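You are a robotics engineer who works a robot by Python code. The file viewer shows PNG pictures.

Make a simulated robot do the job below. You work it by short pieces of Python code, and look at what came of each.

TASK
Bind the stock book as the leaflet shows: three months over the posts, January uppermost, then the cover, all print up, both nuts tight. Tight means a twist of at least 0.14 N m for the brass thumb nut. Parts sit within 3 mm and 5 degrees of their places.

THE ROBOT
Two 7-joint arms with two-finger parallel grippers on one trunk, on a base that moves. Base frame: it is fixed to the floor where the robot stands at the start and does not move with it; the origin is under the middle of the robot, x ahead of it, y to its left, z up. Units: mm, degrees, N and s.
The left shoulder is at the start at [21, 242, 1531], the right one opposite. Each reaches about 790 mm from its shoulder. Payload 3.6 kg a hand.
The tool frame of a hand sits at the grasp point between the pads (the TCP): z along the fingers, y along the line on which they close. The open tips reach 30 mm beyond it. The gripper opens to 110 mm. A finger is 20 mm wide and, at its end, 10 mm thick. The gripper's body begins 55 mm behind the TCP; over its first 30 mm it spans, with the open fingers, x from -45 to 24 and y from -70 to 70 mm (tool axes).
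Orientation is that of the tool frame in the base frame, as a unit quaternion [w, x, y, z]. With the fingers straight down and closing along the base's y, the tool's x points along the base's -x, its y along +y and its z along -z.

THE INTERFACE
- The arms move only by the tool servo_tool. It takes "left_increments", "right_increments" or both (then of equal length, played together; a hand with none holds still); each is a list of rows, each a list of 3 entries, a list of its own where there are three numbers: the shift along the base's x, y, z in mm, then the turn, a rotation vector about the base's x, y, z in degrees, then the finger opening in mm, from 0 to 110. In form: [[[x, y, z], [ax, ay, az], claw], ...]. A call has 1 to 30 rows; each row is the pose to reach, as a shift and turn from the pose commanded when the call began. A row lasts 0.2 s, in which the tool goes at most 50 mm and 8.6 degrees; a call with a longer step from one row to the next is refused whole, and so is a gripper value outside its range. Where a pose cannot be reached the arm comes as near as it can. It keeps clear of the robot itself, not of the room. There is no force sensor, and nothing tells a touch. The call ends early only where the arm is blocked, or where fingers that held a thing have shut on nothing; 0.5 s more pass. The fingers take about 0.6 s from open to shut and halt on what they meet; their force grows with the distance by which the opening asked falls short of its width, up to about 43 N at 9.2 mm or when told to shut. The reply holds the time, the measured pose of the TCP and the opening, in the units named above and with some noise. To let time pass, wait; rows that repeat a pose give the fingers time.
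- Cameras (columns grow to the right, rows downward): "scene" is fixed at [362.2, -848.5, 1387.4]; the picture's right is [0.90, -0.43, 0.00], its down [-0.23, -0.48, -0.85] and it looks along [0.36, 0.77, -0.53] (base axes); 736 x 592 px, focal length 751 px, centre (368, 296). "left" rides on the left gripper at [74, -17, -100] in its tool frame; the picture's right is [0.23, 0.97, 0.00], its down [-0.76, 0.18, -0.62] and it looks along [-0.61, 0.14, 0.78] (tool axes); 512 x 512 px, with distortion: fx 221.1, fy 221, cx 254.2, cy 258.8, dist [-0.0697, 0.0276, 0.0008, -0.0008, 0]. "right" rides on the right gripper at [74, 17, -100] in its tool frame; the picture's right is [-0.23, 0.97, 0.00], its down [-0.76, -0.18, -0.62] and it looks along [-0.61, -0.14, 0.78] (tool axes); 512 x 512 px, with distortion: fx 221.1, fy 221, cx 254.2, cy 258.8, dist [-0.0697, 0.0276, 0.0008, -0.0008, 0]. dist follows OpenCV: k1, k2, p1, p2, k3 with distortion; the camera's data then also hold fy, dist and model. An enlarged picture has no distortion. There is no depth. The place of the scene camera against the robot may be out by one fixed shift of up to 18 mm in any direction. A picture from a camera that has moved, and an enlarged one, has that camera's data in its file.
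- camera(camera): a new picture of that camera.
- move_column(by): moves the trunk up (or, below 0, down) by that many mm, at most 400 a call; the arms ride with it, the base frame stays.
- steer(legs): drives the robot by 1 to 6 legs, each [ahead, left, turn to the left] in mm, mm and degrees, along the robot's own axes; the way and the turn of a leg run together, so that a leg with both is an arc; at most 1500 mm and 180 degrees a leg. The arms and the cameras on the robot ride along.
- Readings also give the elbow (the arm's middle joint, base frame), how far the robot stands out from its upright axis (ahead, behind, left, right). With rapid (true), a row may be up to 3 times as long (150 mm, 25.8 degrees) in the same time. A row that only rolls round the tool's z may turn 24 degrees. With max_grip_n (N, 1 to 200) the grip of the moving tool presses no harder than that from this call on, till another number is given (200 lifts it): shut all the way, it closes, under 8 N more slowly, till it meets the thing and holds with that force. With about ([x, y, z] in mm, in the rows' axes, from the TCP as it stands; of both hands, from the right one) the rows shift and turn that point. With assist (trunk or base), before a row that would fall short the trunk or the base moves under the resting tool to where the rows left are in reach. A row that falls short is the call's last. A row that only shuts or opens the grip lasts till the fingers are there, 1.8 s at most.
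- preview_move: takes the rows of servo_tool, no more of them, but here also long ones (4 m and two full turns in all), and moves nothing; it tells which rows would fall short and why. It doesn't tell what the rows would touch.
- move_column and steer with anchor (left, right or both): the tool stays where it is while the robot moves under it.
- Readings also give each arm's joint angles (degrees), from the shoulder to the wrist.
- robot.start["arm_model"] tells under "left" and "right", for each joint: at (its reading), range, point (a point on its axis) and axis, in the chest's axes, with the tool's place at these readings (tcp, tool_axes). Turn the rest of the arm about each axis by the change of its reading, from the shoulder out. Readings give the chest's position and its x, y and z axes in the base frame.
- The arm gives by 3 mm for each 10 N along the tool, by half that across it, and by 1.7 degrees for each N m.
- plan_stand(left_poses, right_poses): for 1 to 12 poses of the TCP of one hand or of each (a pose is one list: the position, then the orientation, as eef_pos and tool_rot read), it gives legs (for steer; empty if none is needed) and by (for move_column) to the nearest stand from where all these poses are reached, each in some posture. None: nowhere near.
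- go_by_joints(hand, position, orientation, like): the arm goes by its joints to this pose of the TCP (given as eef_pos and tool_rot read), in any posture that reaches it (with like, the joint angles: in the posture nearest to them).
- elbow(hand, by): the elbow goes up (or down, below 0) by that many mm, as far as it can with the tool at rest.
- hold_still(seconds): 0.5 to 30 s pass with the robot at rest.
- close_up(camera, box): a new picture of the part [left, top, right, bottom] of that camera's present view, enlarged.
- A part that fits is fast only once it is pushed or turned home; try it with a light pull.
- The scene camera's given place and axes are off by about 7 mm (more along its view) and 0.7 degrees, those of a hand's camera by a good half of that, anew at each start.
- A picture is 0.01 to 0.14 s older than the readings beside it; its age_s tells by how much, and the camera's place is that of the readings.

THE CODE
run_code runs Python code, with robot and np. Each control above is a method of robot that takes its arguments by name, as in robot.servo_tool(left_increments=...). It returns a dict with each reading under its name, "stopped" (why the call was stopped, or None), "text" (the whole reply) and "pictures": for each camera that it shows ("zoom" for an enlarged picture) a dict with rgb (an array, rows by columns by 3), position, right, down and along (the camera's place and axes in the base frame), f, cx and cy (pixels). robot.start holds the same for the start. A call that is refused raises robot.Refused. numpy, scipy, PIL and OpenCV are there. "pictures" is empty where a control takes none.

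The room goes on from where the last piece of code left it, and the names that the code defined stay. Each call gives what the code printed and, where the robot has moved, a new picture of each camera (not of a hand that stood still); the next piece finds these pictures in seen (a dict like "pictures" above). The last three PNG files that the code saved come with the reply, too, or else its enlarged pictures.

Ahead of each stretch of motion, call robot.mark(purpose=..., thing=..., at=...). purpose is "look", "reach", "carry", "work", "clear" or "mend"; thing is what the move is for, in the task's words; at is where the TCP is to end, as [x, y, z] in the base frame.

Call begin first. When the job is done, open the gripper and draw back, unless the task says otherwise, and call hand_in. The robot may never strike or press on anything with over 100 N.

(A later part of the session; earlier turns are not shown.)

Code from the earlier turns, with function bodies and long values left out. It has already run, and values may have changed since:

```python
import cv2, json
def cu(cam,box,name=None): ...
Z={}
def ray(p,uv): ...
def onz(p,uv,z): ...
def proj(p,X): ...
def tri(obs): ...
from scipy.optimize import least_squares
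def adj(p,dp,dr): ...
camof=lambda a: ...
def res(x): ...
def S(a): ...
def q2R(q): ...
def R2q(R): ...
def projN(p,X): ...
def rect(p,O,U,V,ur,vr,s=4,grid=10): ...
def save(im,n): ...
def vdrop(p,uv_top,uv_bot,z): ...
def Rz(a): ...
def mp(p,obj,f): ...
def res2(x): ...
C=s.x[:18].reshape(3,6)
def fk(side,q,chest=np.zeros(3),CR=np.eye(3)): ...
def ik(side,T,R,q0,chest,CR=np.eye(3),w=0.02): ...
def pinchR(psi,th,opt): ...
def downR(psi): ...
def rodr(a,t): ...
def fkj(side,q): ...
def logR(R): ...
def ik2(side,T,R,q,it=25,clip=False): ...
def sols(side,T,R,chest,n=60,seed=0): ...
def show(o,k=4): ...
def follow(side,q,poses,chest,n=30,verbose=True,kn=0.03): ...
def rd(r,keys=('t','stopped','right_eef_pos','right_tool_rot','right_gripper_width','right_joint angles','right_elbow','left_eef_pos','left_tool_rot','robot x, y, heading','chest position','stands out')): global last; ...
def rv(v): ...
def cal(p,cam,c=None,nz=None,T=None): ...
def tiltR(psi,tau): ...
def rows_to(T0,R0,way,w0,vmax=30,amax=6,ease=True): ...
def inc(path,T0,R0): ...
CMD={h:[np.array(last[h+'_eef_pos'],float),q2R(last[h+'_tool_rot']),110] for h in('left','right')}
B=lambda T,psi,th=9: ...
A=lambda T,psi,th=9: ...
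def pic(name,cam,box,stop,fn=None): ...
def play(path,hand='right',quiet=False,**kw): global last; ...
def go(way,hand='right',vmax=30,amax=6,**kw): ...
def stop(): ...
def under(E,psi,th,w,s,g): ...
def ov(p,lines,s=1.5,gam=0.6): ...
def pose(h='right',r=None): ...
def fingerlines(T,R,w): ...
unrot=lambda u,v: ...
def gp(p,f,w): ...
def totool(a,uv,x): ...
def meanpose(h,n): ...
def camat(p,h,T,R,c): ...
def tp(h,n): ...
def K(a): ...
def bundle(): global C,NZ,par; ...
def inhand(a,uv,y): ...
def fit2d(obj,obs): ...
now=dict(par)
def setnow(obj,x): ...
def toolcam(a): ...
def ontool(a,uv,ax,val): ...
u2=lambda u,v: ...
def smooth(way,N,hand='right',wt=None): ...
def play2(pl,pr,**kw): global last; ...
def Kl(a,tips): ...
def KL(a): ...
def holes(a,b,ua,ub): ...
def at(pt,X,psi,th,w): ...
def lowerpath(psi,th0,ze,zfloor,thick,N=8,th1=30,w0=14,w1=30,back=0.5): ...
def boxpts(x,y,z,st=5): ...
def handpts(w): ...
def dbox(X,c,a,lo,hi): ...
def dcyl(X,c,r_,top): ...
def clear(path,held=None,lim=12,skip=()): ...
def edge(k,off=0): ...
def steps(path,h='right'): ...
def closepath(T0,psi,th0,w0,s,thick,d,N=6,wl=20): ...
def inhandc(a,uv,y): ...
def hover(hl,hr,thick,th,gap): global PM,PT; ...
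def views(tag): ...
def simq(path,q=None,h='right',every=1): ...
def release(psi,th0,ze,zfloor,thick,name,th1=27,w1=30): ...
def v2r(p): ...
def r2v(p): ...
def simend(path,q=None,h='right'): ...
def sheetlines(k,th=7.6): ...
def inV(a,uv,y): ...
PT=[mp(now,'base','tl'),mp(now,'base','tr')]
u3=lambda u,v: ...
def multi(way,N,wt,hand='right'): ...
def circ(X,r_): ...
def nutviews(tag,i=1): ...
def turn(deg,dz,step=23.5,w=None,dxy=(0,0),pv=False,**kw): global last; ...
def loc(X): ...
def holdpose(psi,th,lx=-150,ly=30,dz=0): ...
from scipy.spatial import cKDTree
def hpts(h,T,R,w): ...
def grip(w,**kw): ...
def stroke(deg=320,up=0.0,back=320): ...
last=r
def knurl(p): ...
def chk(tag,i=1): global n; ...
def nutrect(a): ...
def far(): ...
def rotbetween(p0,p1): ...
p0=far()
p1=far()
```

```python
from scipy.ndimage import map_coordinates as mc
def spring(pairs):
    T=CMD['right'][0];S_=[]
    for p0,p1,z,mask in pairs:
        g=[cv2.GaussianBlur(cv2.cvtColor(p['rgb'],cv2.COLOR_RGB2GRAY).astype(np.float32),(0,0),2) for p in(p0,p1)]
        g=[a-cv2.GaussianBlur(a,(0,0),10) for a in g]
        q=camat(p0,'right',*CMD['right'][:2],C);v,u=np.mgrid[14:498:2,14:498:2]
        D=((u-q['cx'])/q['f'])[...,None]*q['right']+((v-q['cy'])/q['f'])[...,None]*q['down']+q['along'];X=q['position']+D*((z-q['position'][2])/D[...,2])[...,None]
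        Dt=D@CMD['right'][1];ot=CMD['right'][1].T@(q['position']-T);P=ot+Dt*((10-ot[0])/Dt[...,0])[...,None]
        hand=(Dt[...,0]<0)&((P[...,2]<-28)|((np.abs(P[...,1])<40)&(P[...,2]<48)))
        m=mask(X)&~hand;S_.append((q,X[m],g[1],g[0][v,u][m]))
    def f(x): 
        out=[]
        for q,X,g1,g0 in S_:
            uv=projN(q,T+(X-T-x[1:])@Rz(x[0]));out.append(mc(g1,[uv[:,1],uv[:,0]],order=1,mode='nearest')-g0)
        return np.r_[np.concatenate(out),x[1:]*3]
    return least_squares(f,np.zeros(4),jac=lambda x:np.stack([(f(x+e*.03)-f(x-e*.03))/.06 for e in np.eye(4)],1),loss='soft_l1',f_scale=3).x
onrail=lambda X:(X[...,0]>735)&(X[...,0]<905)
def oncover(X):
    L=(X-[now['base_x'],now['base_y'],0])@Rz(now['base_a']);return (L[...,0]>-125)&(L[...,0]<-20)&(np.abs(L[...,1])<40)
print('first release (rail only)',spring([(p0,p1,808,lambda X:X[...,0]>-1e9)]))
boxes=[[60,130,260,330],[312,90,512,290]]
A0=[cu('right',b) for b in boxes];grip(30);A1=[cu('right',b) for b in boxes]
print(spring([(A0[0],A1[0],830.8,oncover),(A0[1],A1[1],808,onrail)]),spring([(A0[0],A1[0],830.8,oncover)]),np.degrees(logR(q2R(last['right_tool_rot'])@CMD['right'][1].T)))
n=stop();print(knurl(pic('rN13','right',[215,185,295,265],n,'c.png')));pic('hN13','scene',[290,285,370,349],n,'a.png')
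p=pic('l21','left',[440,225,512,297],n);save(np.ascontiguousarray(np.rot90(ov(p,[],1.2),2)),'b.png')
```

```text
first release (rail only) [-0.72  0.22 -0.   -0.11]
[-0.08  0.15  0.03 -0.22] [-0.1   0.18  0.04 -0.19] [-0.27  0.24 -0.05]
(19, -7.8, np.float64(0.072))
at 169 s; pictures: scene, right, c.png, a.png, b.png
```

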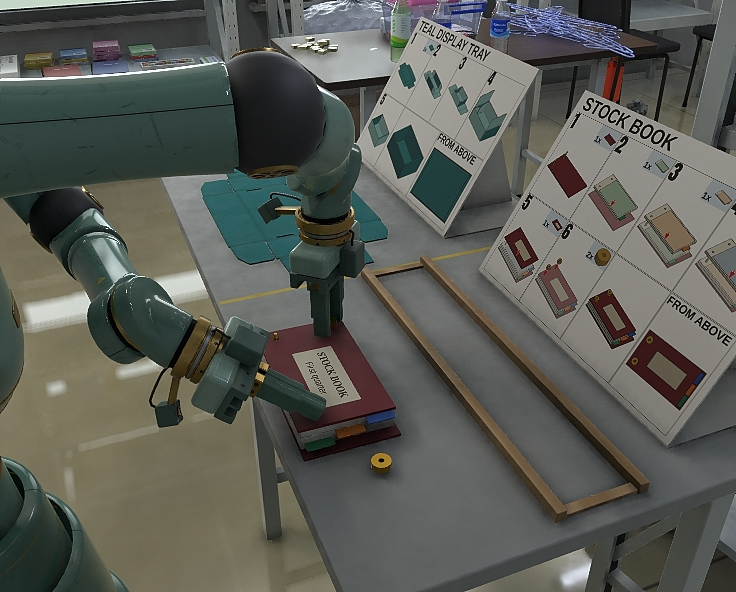

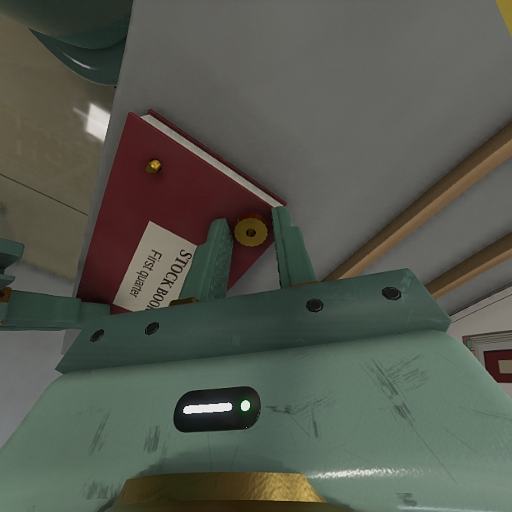

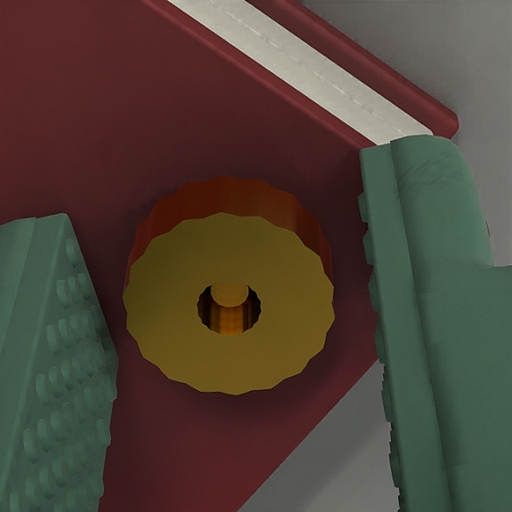

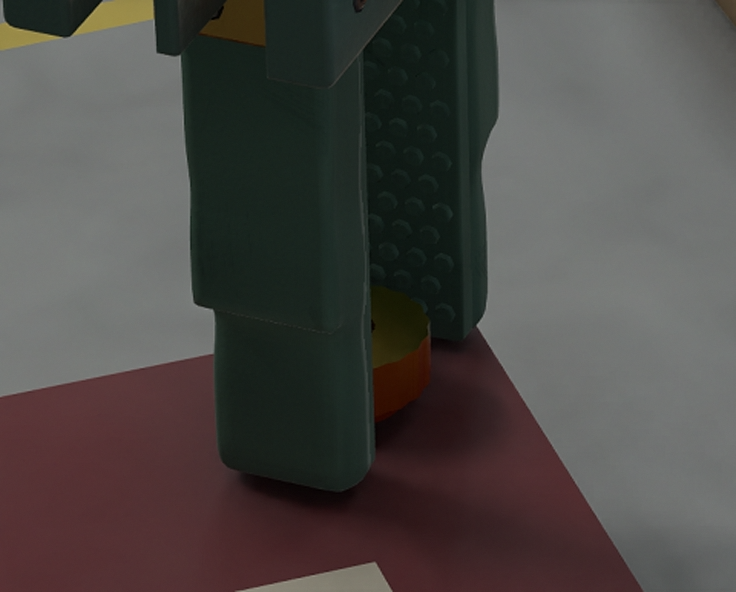

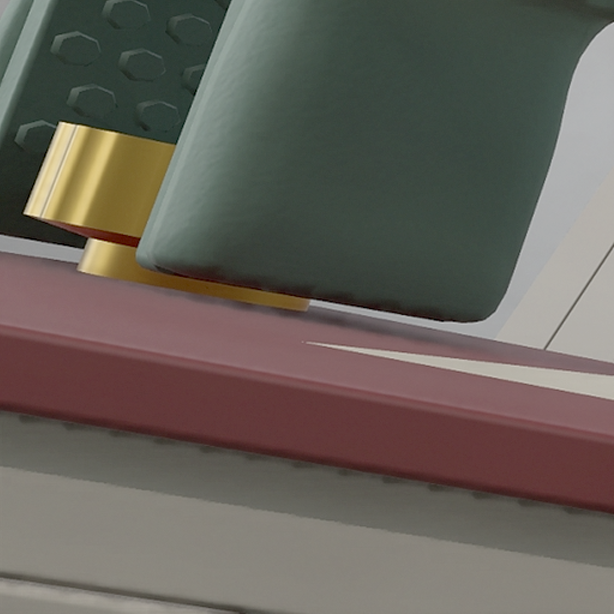

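```python
grip(0,max_grip_n=24);print(last['t'],last['right_gripper_width']);chk('N14')
turn(-14,0,step=4.7);chk('N15')
turn(-9,0,step=4.5);chk('N16')
save(np.hstack([nutrect(a) for a in['rN14','rN15','rN16']]),'b.png')
```

```text
169.6 20.7
knurl (18, -10.0, np.float64(0.059))
yaw lag [0.08 0.08 0.04]
t 170.9 stopped None [668.3, -91.6, 863.5] dT [-0.64  0.45  0.01] dR [0.16 0.04 0.1 ] w 20.2 [103.6, 15.9, -124.0, 85.2, 118.0, -68.3, 143.7]
knurl (18, 4.0, np.float64(0.085))
yaw lag [0.19 0.02 0.06]
t 171.7 stopped None [668.3, -91.6, 863.5] dT [-0.64  0.45  0.01] dR [0.06 0.09 0.35] w 20.2 [104.4, 15.4, -125.3, 85.2, 118.7, -67.2, 151.9]
knurl (18, 4.1, np.float64(0.08))
yaw lag [0.11 0.02 0.37]
at 172 s; pictures: scene, right, c.png, a.png, b.png
```

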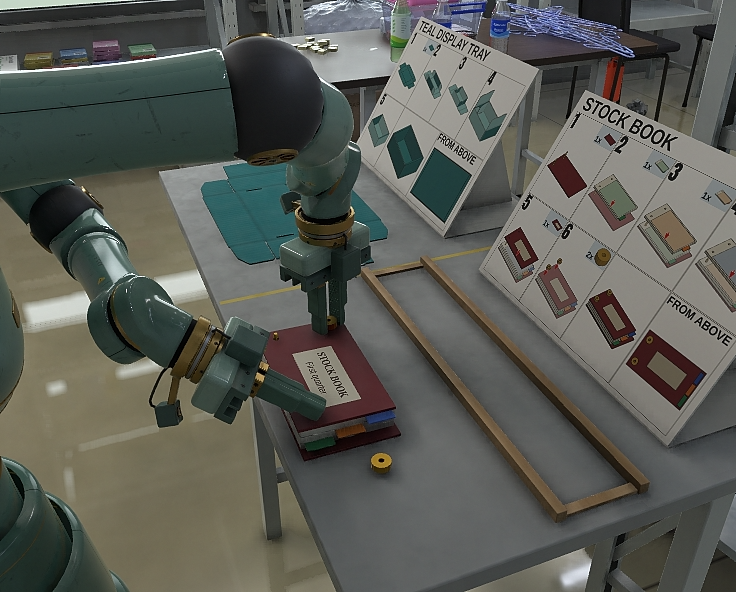

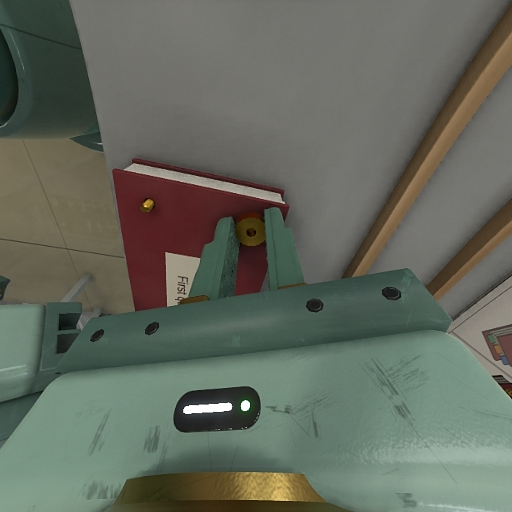

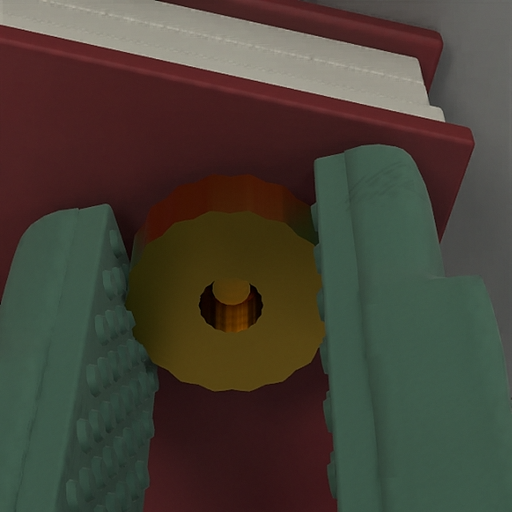

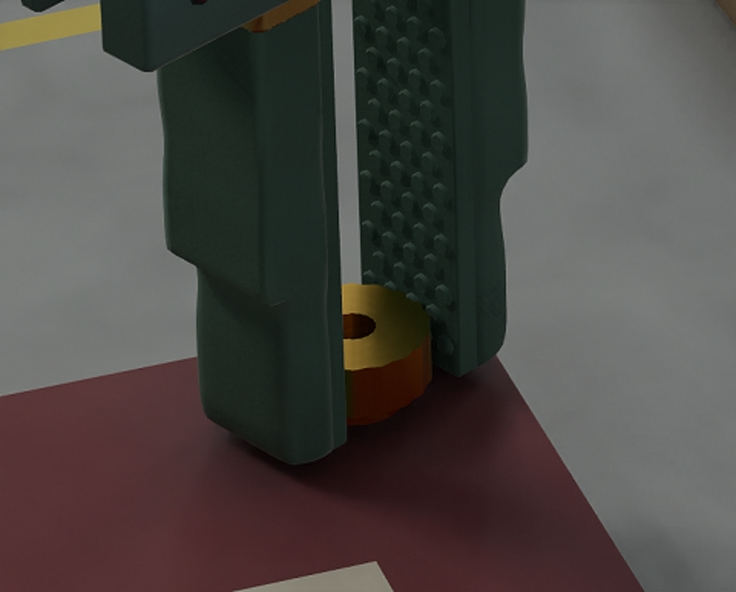

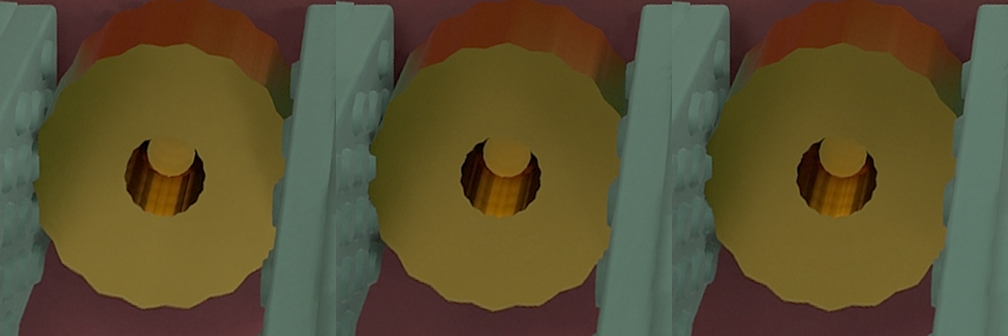

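```python
turn(-8,0,step=4);chk('N17')
boxes=[[60,130,260,330],[292,10,512,230]]
def measure_release(boxes):
    A0=[cu('right',b) for b in boxes];A00=[cu('right',b) for b in boxes];grip(30);A1=[cu('right',b) for b in boxes]
    print('drift',spring([(A0[0],A00[0],830.8,oncover),(A0[1],A00[1],808,onrail)]))
    print('spring back',spring([(A00[0],A1[0],830.8,oncover),(A00[1],A1[1],808,onrail)]),np.degrees(logR(q2R(last['right_tool_rot'])@CMD['right'][1].T)))
measure_release(boxes);chk('N18')
p=pic('l22','left',[440,225,512,297],n);save(np.ascontiguousarray(np.rot90(ov(p,[],1.2),2)),'b.png')
```

```text
t 172.4 stopped None [668.3, -91.7, 863.5] dT [-0.64  0.35  0.01] dR [0.32 0.04 0.4 ] w 20.2 [105.1, 15.1, -126.4, 85.4, 119.2, -65.9, 159.3]
knurl (18, 4.0, np.float64(0.08))
yaw lag [ 0.28 -0.02  0.45]
drift [-0. -0.  0.  0.]
spring back [-0.69 -0.05 -0.01 -0.27] [ 0.16  0.02 -0.25]
knurl (18, 3.6, np.float64(0.079))
yaw lag [ 0.26 -0.03 -0.19]
at 173 s; pictures: scene, right, c.png, a.png, b.png
```

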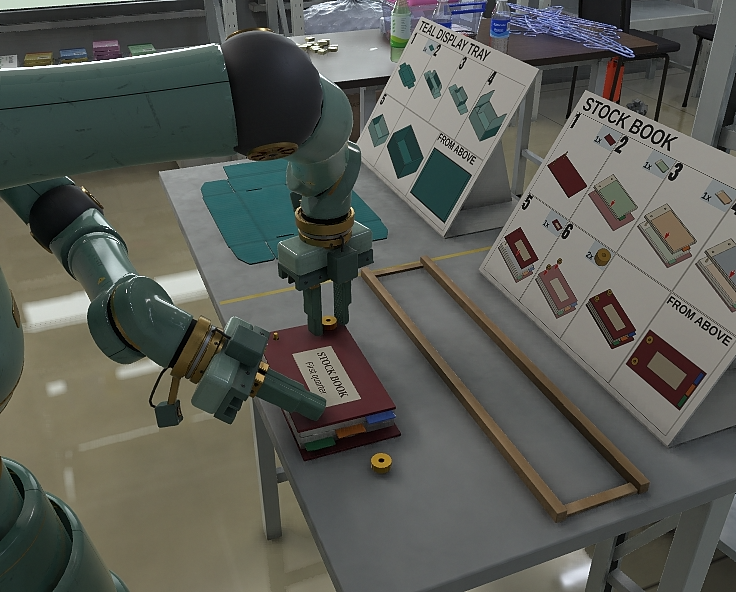

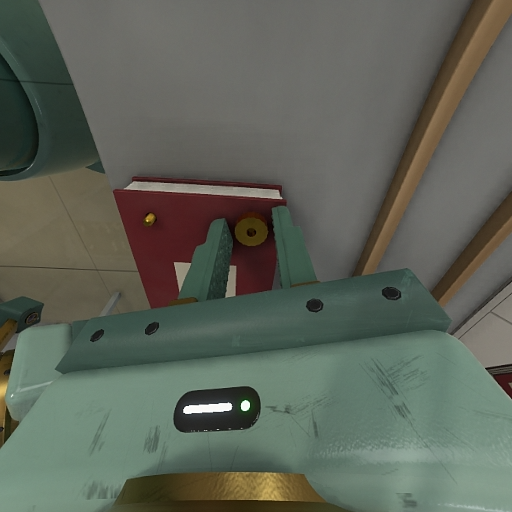

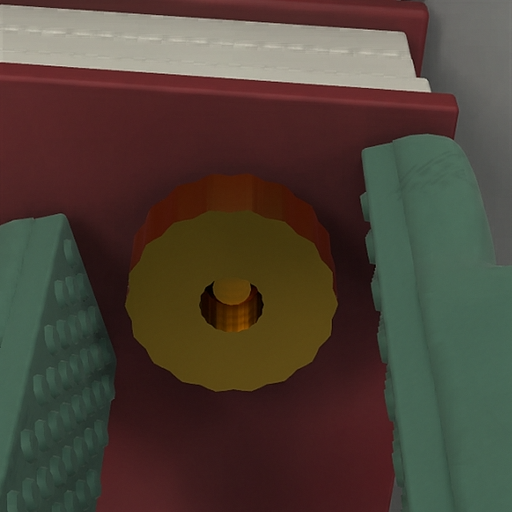

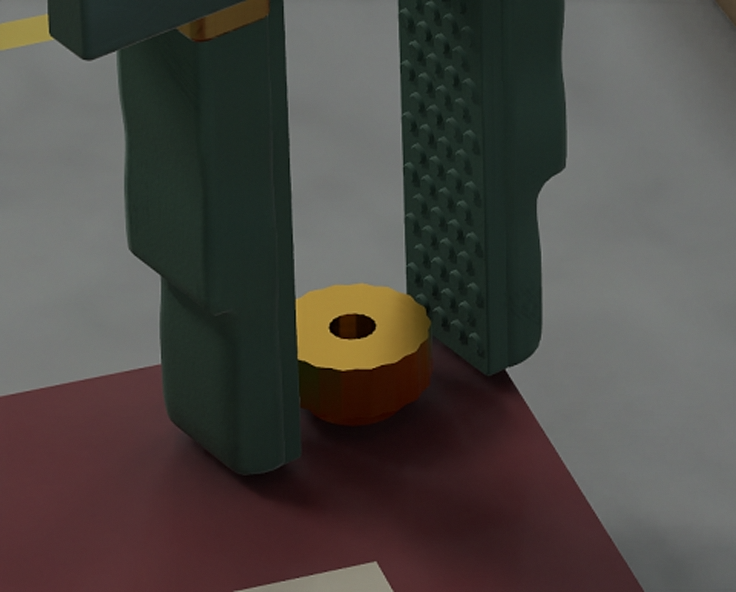

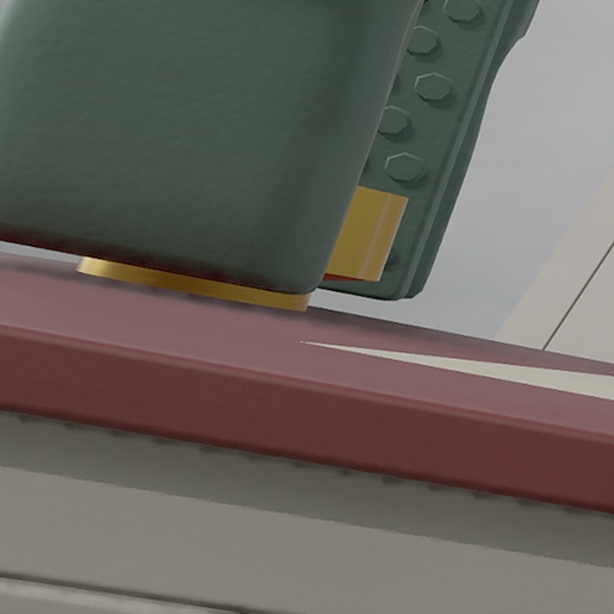

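```python
turn(140,0);grip(0);print(last['right_gripper_width'])
def kn():
    global n;n=stop();return knurl(pic('rk%d'%n,'right',[215,185,295,265],n))
def tighten(maxn,step=13,dz=0):
    ph=kn()[1];tot=0;sl=0
    for i in range(maxn):
        T,R,w=CMD['right'];N=2
        global last
        last=robot.servo_tool(right_increments=[[[0,0,dz*k/N],[0,0,-step*k/N],0] for k in range(1,N+1)]);CMD['right']=[T+[0,0,dz],Rz(-step)@R,0]
        k=kn();slip=(ph-k[1]+3.5)%20-3.5;ph=k[1];tot+=step-slip
        print(i,'slip',round(slip,1),'nut',round(tot,1),'lag',np.degrees(logR(tp('right',n)[1]@CMD['right'][1].T))[2].round(2),'w',last['right_gripper_width'],'q7',last['right_joint angles'][6],last['stopped'])
        sl=sl+1 if slip>0.7*step else 0
        if sl>=2 or last['stopped'] or np.degrees(logR(tp('right',n)[1]@CMD['right'][1].T))[2]>1.3:break
tighten(5)
pic('hN19','scene',[290,285,370,349],n,'a.png');pic('h45','scene',[260,365,410,465],n,'b.png')
```

```text
t 174.5 stopped None [668.8, -91.9, 863.8] dT [-0.14  0.15  0.31] dR [-0.1  -0.06  0.09] w 30.4 [93.5, 20.8, -107.8, 85.3, 111.1, -83.5, 26.6]
20.8
0 slip 13.5 nut -0.5 lag -0.1 w 20.6 q7 39.6 None
1 slip 5.5 nut 7.0 lag 0.18 w 20.5 q7 51.9 None
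2 slip 0.6 nut 19.4 lag 0.37 w 20.5 q7 64.1 None
3 slip 10.5 nut 21.9 lag 0.6 w 21.1 q7 76.5 None
4 slip 12.7 nut 22.2 lag 0.08 w 20.5 q7 89.3 None
at 180 s; pictures: scene, right, a.png, b.png
```

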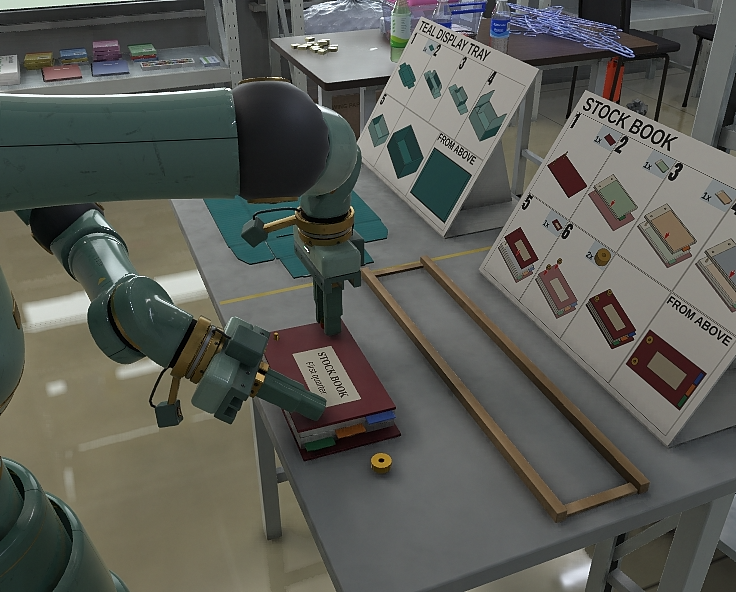

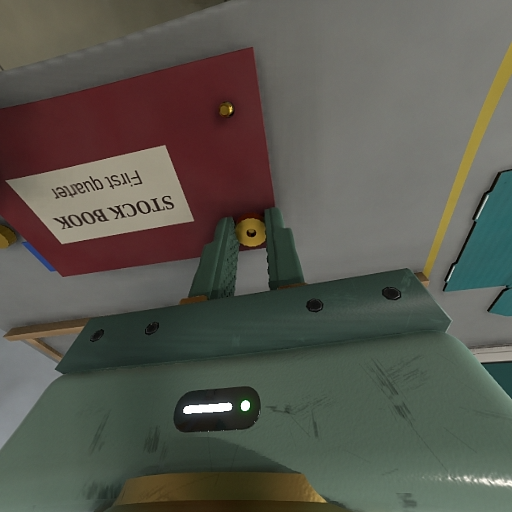

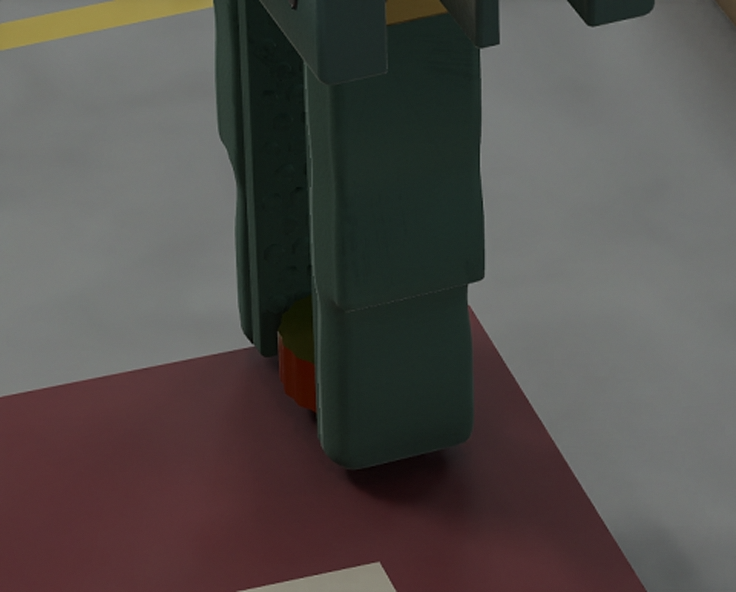

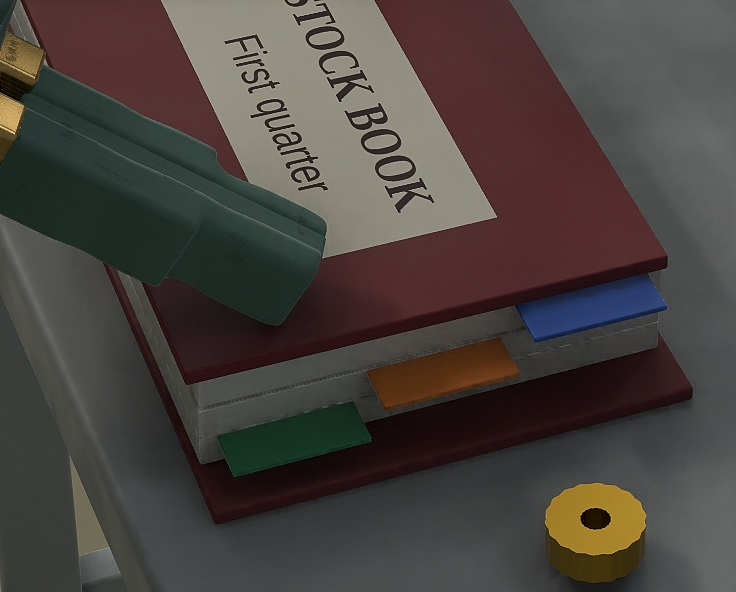

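```python
def rollpath(way,N,wt):
    """way: (T, turn about the vertical from now in deg, w); gives rows and poses"""
    from scipy.interpolate import PchipInterpolator as PI
    T0,R0,w0=CMD['right'];V=np.array([np.r_[T0,0,w0]]+[np.r_[T,a,w] for T,a,w in way]);s=np.r_[0,np.cumsum(wt)]/np.sum(wt)
    u=np.arange(1,N+1)/N;u=0.4*u+0.6*(3*u*u-2*u**3);P=PI(s,V)(np.minimum(u,s[-1]))
    return [[(v[:3]-T0).round(2).tolist(),[0,0,round(float(v[3]),2)],round(float(v[4]),1)] for v in P],[(v[:3],Rz(v[3])@R0,float(v[4])) for v in P]
def handgap(path):
    tr=cKDTree(hpts('left',*CMD['left']));return round(min(tr.query(hpts('right',T,R,max(w,21)))[0].min() for T,R,w in path))
def playrows(rows,path,**kw):
    global last
    r=last=robot.servo_tool(right_increments=rows,**kw);CMD['right']=list(path[-1])
    print('t',r['t'],r['stopped'],r['right_eef_pos'],'dT',np.array(r['right_eef_pos'])-CMD['right'][0],'dR',np.degrees(logR(q2R(r['right_tool_rot'])@CMD['right'][1].T)),r['right_gripper_width'],r['right_joint angles'],r['chest position'])
    if r['stopped']:print(r['text'])
def yawnow(): R=CMD['right'][1];return np.degrees(np.arctan2(-R[1,0],-R[0,0]))
robot.mark(purpose='clear',thing='first brass thumb nut',at=(CMD['right'][0]+[0,0,24]).round(1).tolist())
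grip(34)
NB=np.array([633.5,-318.8,832.3]);T=CMD['right'][0];da=228-yawnow();print(da)
rows,path=rollpath([(T+[0,0,20],5,34),(np.array([664,-200,890]),da*0.5,34),(NB+[2,8,44],da-6,34),(NB+[0,0,18],da,34)],19,[1.2,4,4,1.2])
print(steps(path),handgap(path),simend(path));clear(path+[(NB,path[-1][1],34)])
pv=robot.preview_move(right_increments=rows)['text'];print(pv)
if pv.startswith('every') and handgap(path)>20:
    robot.mark(purpose='reach',thing='second brass thumb nut',at=NB.tolist())
    try:
        playrows(rows,path);n=stop()
        pic('h46','scene',[330,400,440,495],n,'a.png');pic('r30','right',[205,160,305,260],n,'b.png');pic('h47','scene',[245,290,365,386],n,'c.png')
    except robot.Refused as e:print(e)
```

```text
230.00000000000009
(np.float64(24.7), np.float64(23.7)) 30 (array([  78.,   57.,  -89.,   99.,  103.,  -90., -158.]), np.float64(0.3), np.float64(25.0), np.float64(103.0), array([ 413., -489., 1119.]))
[(('low', 'table'), (3.3, 20)), (('upp', 'table'), (3.3, 20)), (('low', 'book'), (5.8, 1)), (('upp', 'book'), (5.8, 1)), (('low', 'nB'), (5.9, 20)), (('upp', 'nB'), (6.2, 20))]
every row is in reach
row 5 steps farther than a row can; nothing moved
at 181 s; pictures: scene, right
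```

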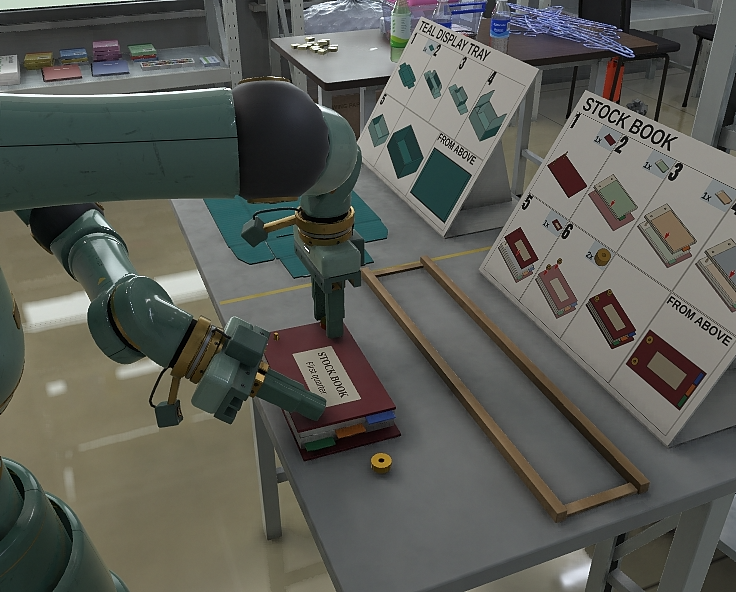

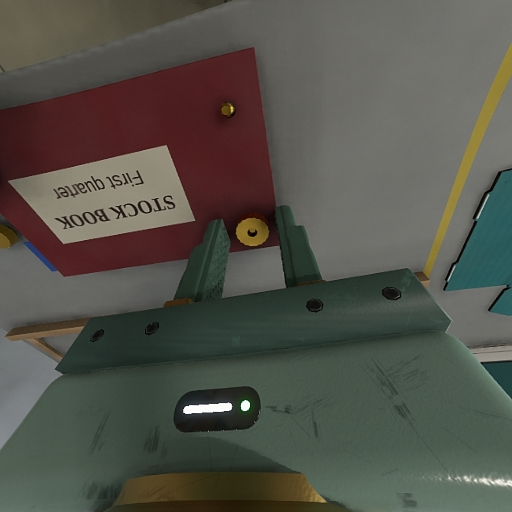

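```python
def rollpath(way,N,wt,da):
    from scipy.interpolate import PchipInterpolator as PI
    T0,R0,w0=CMD['right'];V=np.array([np.r_[T0,w0]]+[np.r_[T,w] for T,w in way]);s=np.r_[0,np.cumsum(wt)]/np.sum(wt)
    u=np.arange(1,N+1)/N;u=0.4*u+0.6*(3*u*u-2*u**3);P=PI(s,V)(np.minimum(u,s[-1]))
    v=np.minimum(1,np.minimum(np.arange(1,N+1),np.arange(N,0,-1))/2.);A=np.cumsum(v)/v.sum()*da
    return [[(p[:3]-T0).round(2).tolist(),[0,0,round(float(a),2)],round(float(p[3]),1)] for p,a in zip(P,A)],[(p[:3],Rz(a)@R0,float(p[3])) for p,a in zip(P,A)]
rows,path=rollpath([(T+[0,0,20],34),(np.array([666,-200,892]),34),(NB+[6,6,46],34),(NB+[0,0,18],34)],16,[1.2,4,4,1.3],124)
print(steps(path),handgap(path),handgap([(NB,path[-1][1],34)]),simend(path));clear(path+[(NB,path[-1][1],34)])
pv=robot.preview_move(right_increments=rows)['text'];print(pv)
if pv.startswith('every') and handgap(path+[(NB,path[-1][1],34)])>20:
    robot.mark(purpose='reach',thing='second brass thumb nut',at=NB.tolist())
    playrows(rows,path);n=stop()
    pic('h46','scene',[330,400,440,495],n,'a.png');pic('r30','right',[205,160,305,260],n,'b.png');pic('h47','scene',[245,290,365,386],n,'c.png')
```

```text
(np.float64(29.7), np.float64(8.3)) 31 58 (array([  87.,   57., -102.,   99.,  104.,  -83.,  -54.]), np.float64(0.2), np.float64(11.0), np.float64(104.0), array([ 422., -487., 1144.]))
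[(('low', 'table'), (3.3, 17)), (('upp', 'table'), (3.3, 17)), (('low', 'nB'), (5.5, 17)), (('low', 'book'), (6.5, 1)), (('upp', 'book'), (6.5, 1)), (('upp', 'nB'), (6.7, 17))]
every row is in reach
t 184.8 None [632.1, -318.3, 851.5] dT [-1.4  0.5  1.2] dR [0.06 0.1  0.  ] 34.9 [86.4, 56.8, -101.2, 98.9, 103.9, -83.5, -53.4] [211.8, 0.1, 1190.6]
at 185 s; pictures: scene, right, a.png, b.png, c.png
```

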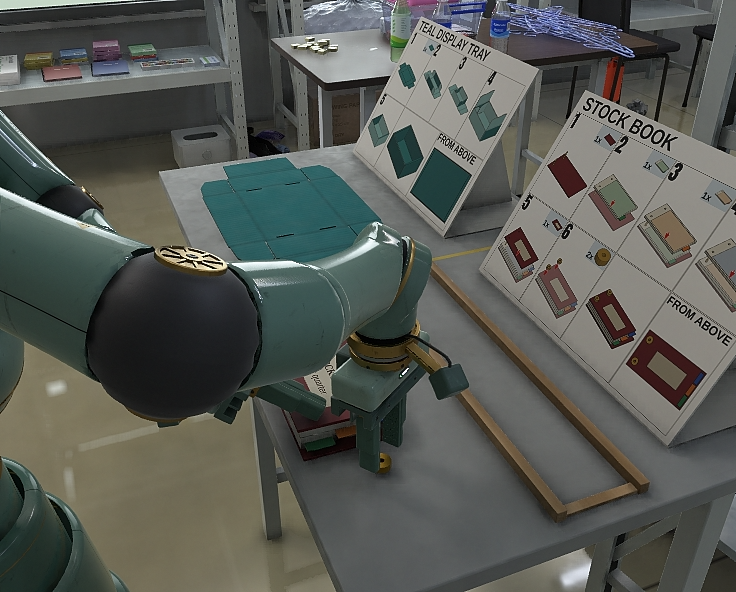

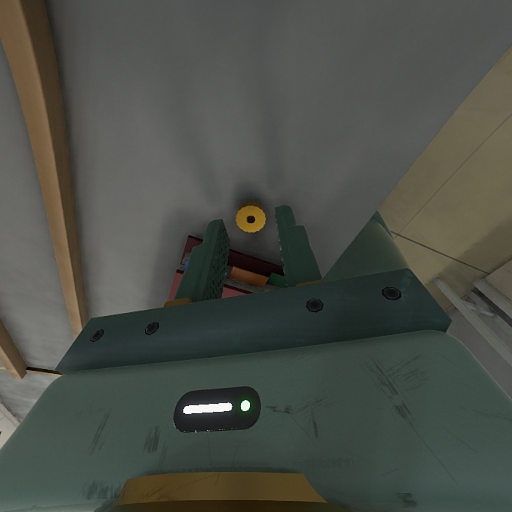

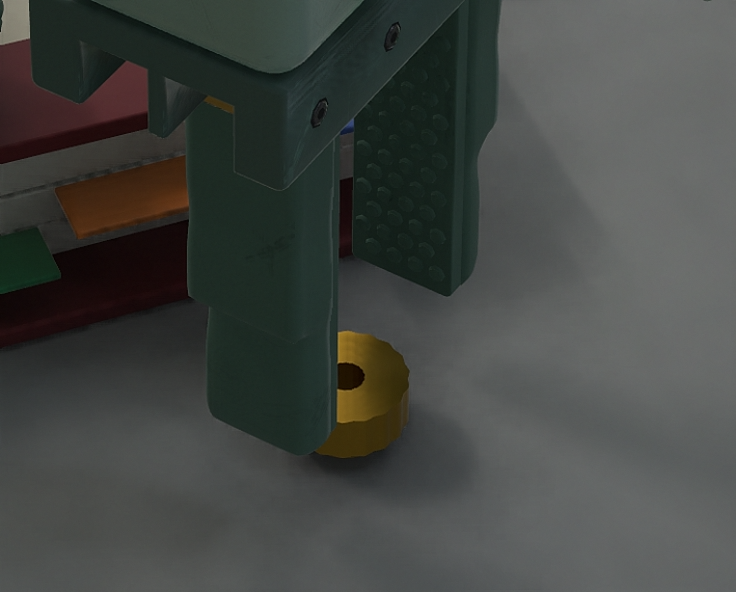

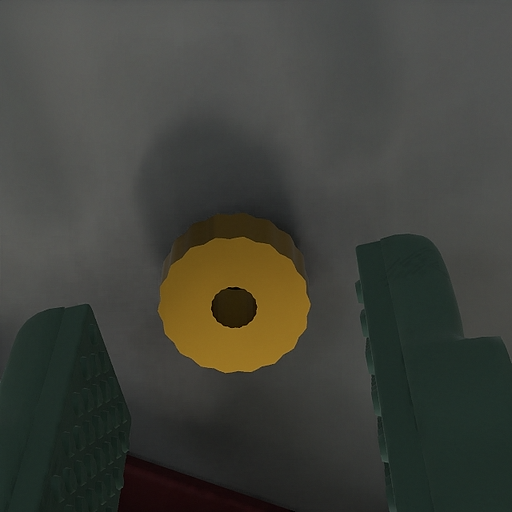

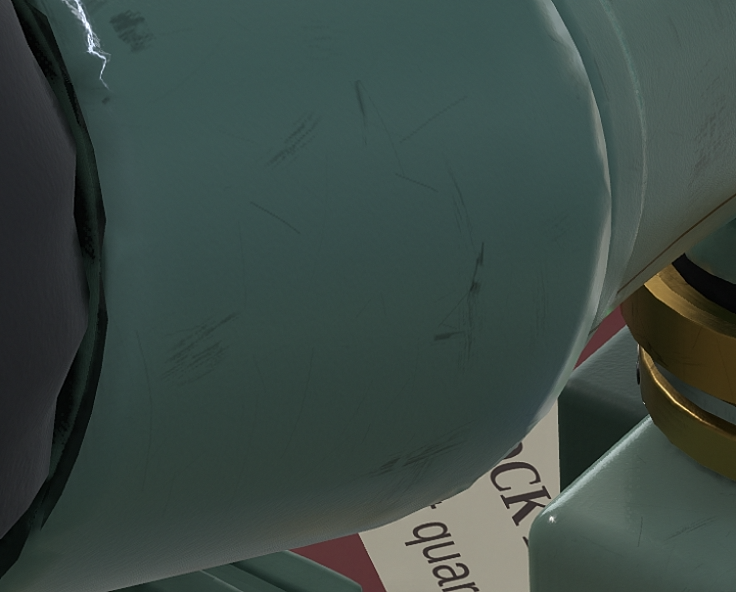

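```python
T,R,w=CMD['right']
X,e=tri([(K('h46'),(346,376)),(camat(Z['r30'],'right',T,R,C),(234,307))]);print(X,e)
G=np.r_[X[:2],831.8]
play(smooth([(G,R,34)],3),quiet=True)
play([(G,R,0)]);n=stop()
pic('r31','right',[215,185,295,265],n)
NUTS=[];P1=mp(now,'base','tl');Hv=P1+[0,0,4+12+21]
rows,path=rollpath([(G+[4,0,38],0),(np.array([655,-235,892]),0),(Hv+[14,-12,14],0),(Hv,0)],17,[2,3,5,1.6],252-122)
print(steps(path),handgap(path),simend(path));clear(path,held=boxpts((-11,11),(-11,11),(21,34)))
print('first nut',min(dcyl(hpts('right',T_,R_,22),PT[1],11,843) for T_,R_,_ in path))
pv=robot.preview_move(right_increments=rows)['text'];print(pv)
if pv.startswith('every') and handgap(path)>20 and last['right_gripper_width']>19:
    robot.mark(purpose='carry',thing='second brass thumb nut',at=(Hv-[0,0,7.5]).round(1).tolist())
    playrows(rows,path);n=stop()
    pic('h48','scene',[240,300,320,364],n,'a.png');pic('r32','right',[215,185,295,265],n,'b.png');pic('r33','right',[190,130,370,290],n,'c.png')
```

```text
[ 633.92 -317.9   809.89] [0.2, 0.2]
t 186.9 rows 1 stopped None pos [633.5, -318.3, 832.9] dT [-0.42 -0.4   1.1 ] dR [0.06 0.1  0.1 ] w 20.5 q [85.1, 55.5, -102.8, 97.0, 101.9, -80.1, -54.8] elbow [423.7, -480.3, 1137.1] chest [211.8, 0.2, 1190.8]
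(np.float64(31.8), np.float64(8.1)) 43 (array([  84.,   27.,  -96.,  104.,  105.,  -98., -144.]), np.float64(0.2), np.float64(8.0), np.float64(102.0), array([ 513., -358., 1116.]))
[(('held', 'table'), (2.8, 1)), (('held', 'tl'), (3.0, 17)), (('low', 'table'), (6.8, 1)), (('upp', 'table'), (6.8, 1)), (('low', 'tl'), (7.1, 17)), (('upp', 'tl'), (7.1, 17)), (('held', 'book'), (11.1, 17))]
first nut 30.171455462323568
every row is in reach
t 190.7 None [597.1, -87.4, 877.1] dT [-1.1  -0.91  1.51] dR [-0.16  0.03  0.02] 20.5 [84.1, 27.3, -94.9, 104.1, 105.1, -99.0, -143.3] [212.1, 0.6, 1189.6]
at 191 s; pictures: scene, right, a.png, b.png, c.png
```

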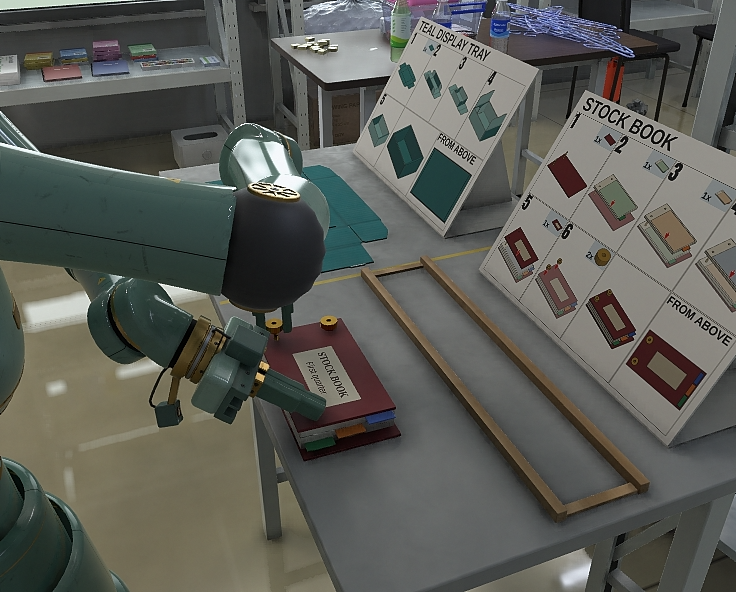

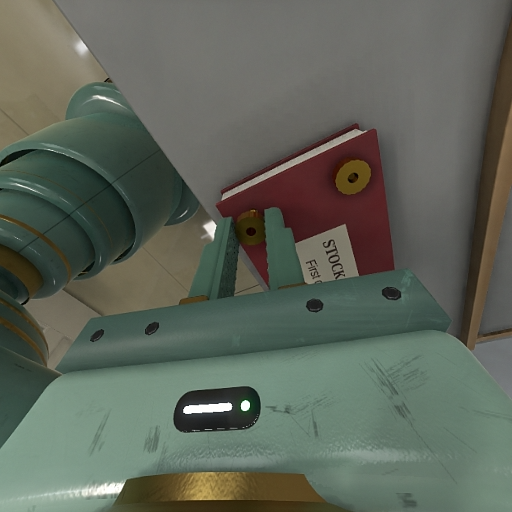

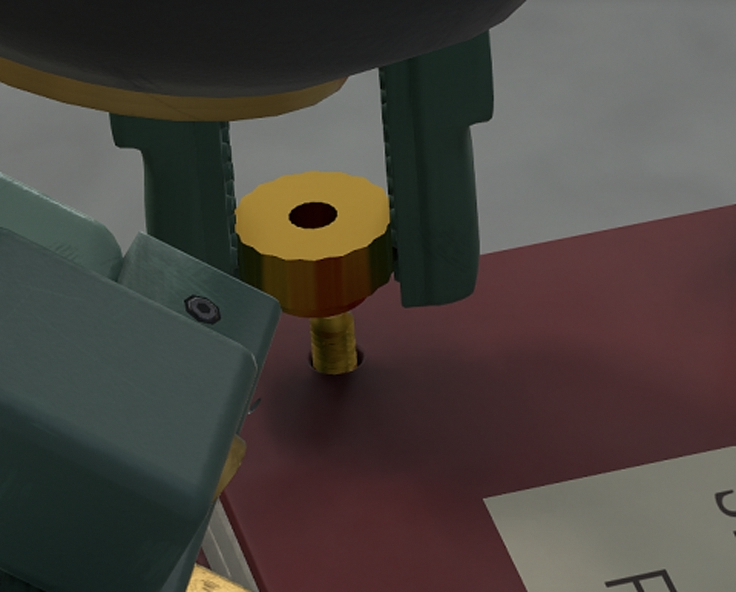

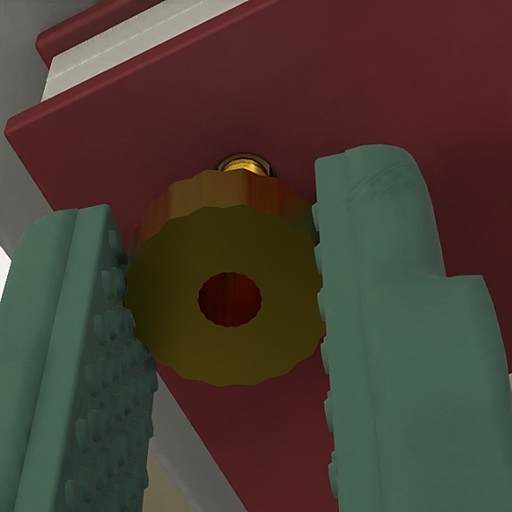

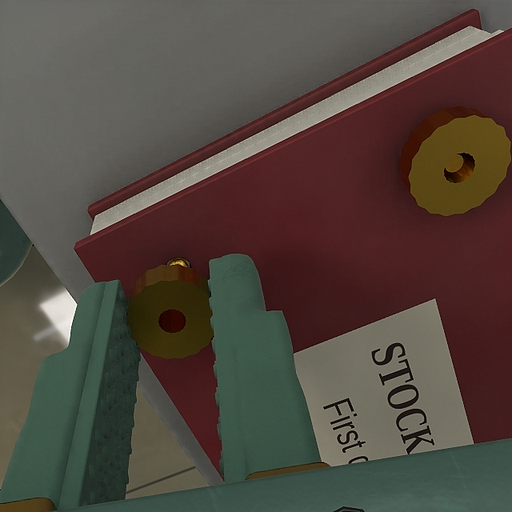

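```python
T,R,w=CMD['right'];rc=camat(Z['r32'],'right',T,R,C)
Xn,e1=tri([(K('h48'),(313,215)),(rc,(230,299.5))]);Xh,e2=tri([(K('h48'),(335,359)),(rc,(244.5,180))]);print(Xn,e1,Xh,e2,Xh-Xn)
print('scene only',onz(K('h48'),(313,215),855.3),onz(K('h48'),(335,359),830.8),onz(K('h48'),(334.5,362),830.8),P1)
save(ov(rc,[circ(Xh,4),circ(Xh,3)],1.5),'b.png');save(ov(K('h48'),[circ(Xh,4),circ(onz(K('h48'),(334.5,362),830.8),3)],1.4),'a.png')
```

```text
[598.01 -85.87 854.6 ] [0.3, 0.3] [599.69 -85.41 829.91] [0.4, 0.4] [  1.68   0.46 -24.69]
scene only [597.43 -86.71 855.3 ] [598.93 -86.43 830.8 ] [598.63 -87.08 830.8 ] [598.2  -86.49 838.59]
at 191 s; pictures: b.png, a.png
```

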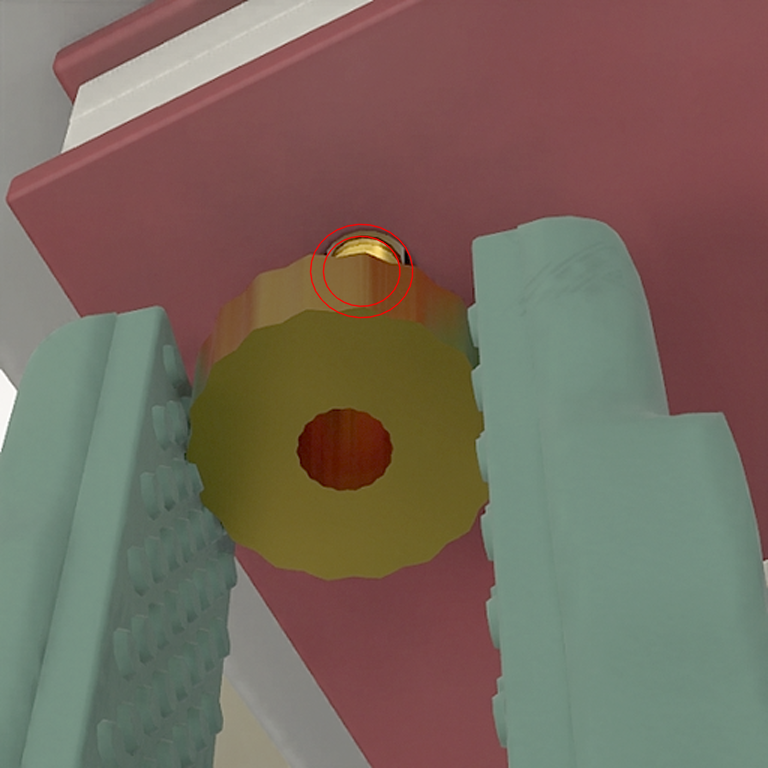

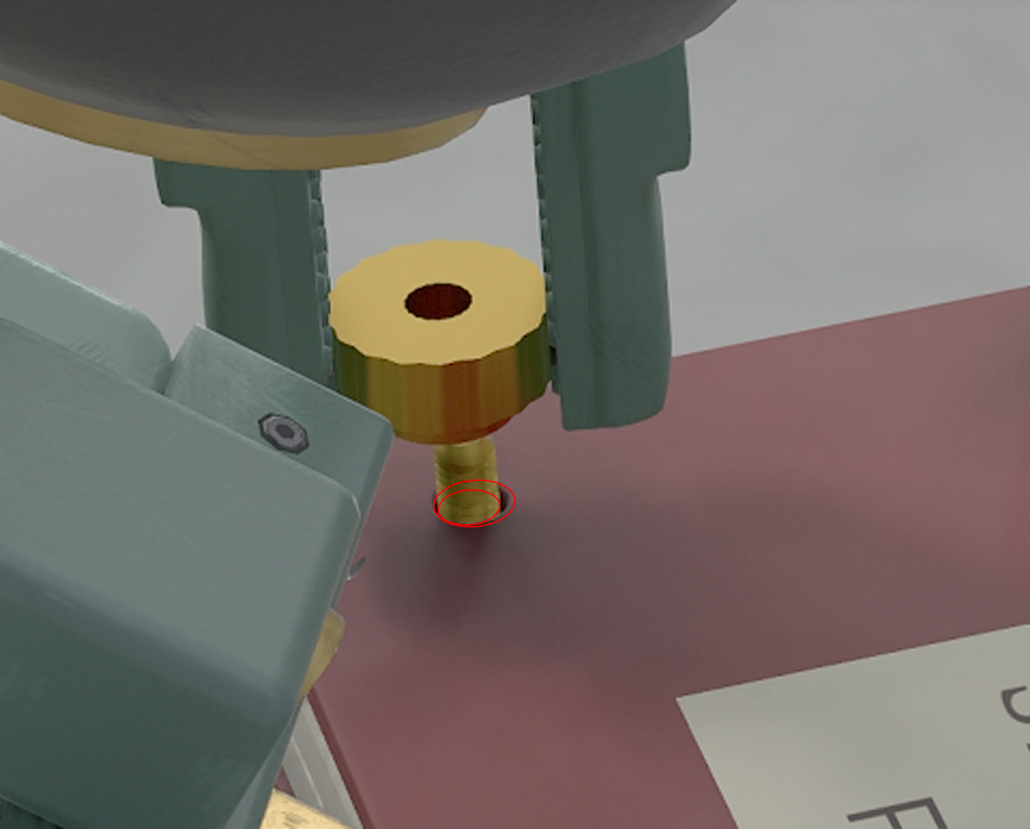

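```python
play(smooth([(T+[1.35,0.2,-4],Rz(10)@R,0),(T+[1.35,0.2,-8.4],Rz(14)@R,0)],4,wt=[1,1]));chk('M1',0)
save(np.hstack([Z['rM1']['rgb'],Z['hM1']['rgb'][:512]]),'b.png')
T,R,_=CMD['right'];print(handgap([(T-[0,0,5],Rz(-a)@R,30) for a in range(0,335,10)]),turn(-330,-1.5,pv=True))
```

```text
t 191.7 rows 4 stopped None pos [599.4, -86.8, 868.6] dT [-0.15 -0.51  1.41] dR [-0.25 -0.07 -0.3 ] w 20.5 q [82.7, 27.0, -94.8, 103.1, 103.7, -98.6, -157.6] elbow [512.2, -356.7, 1108.8] chest [211.9, 0.1, 1190.9]
knurl (18, 0.8, np.float64(0.079))
yaw lag [-0.22 -0.07 -0.26]
28 every row is in reach
at 192 s; pictures: scene, right, c.png, a.png, b.png
```

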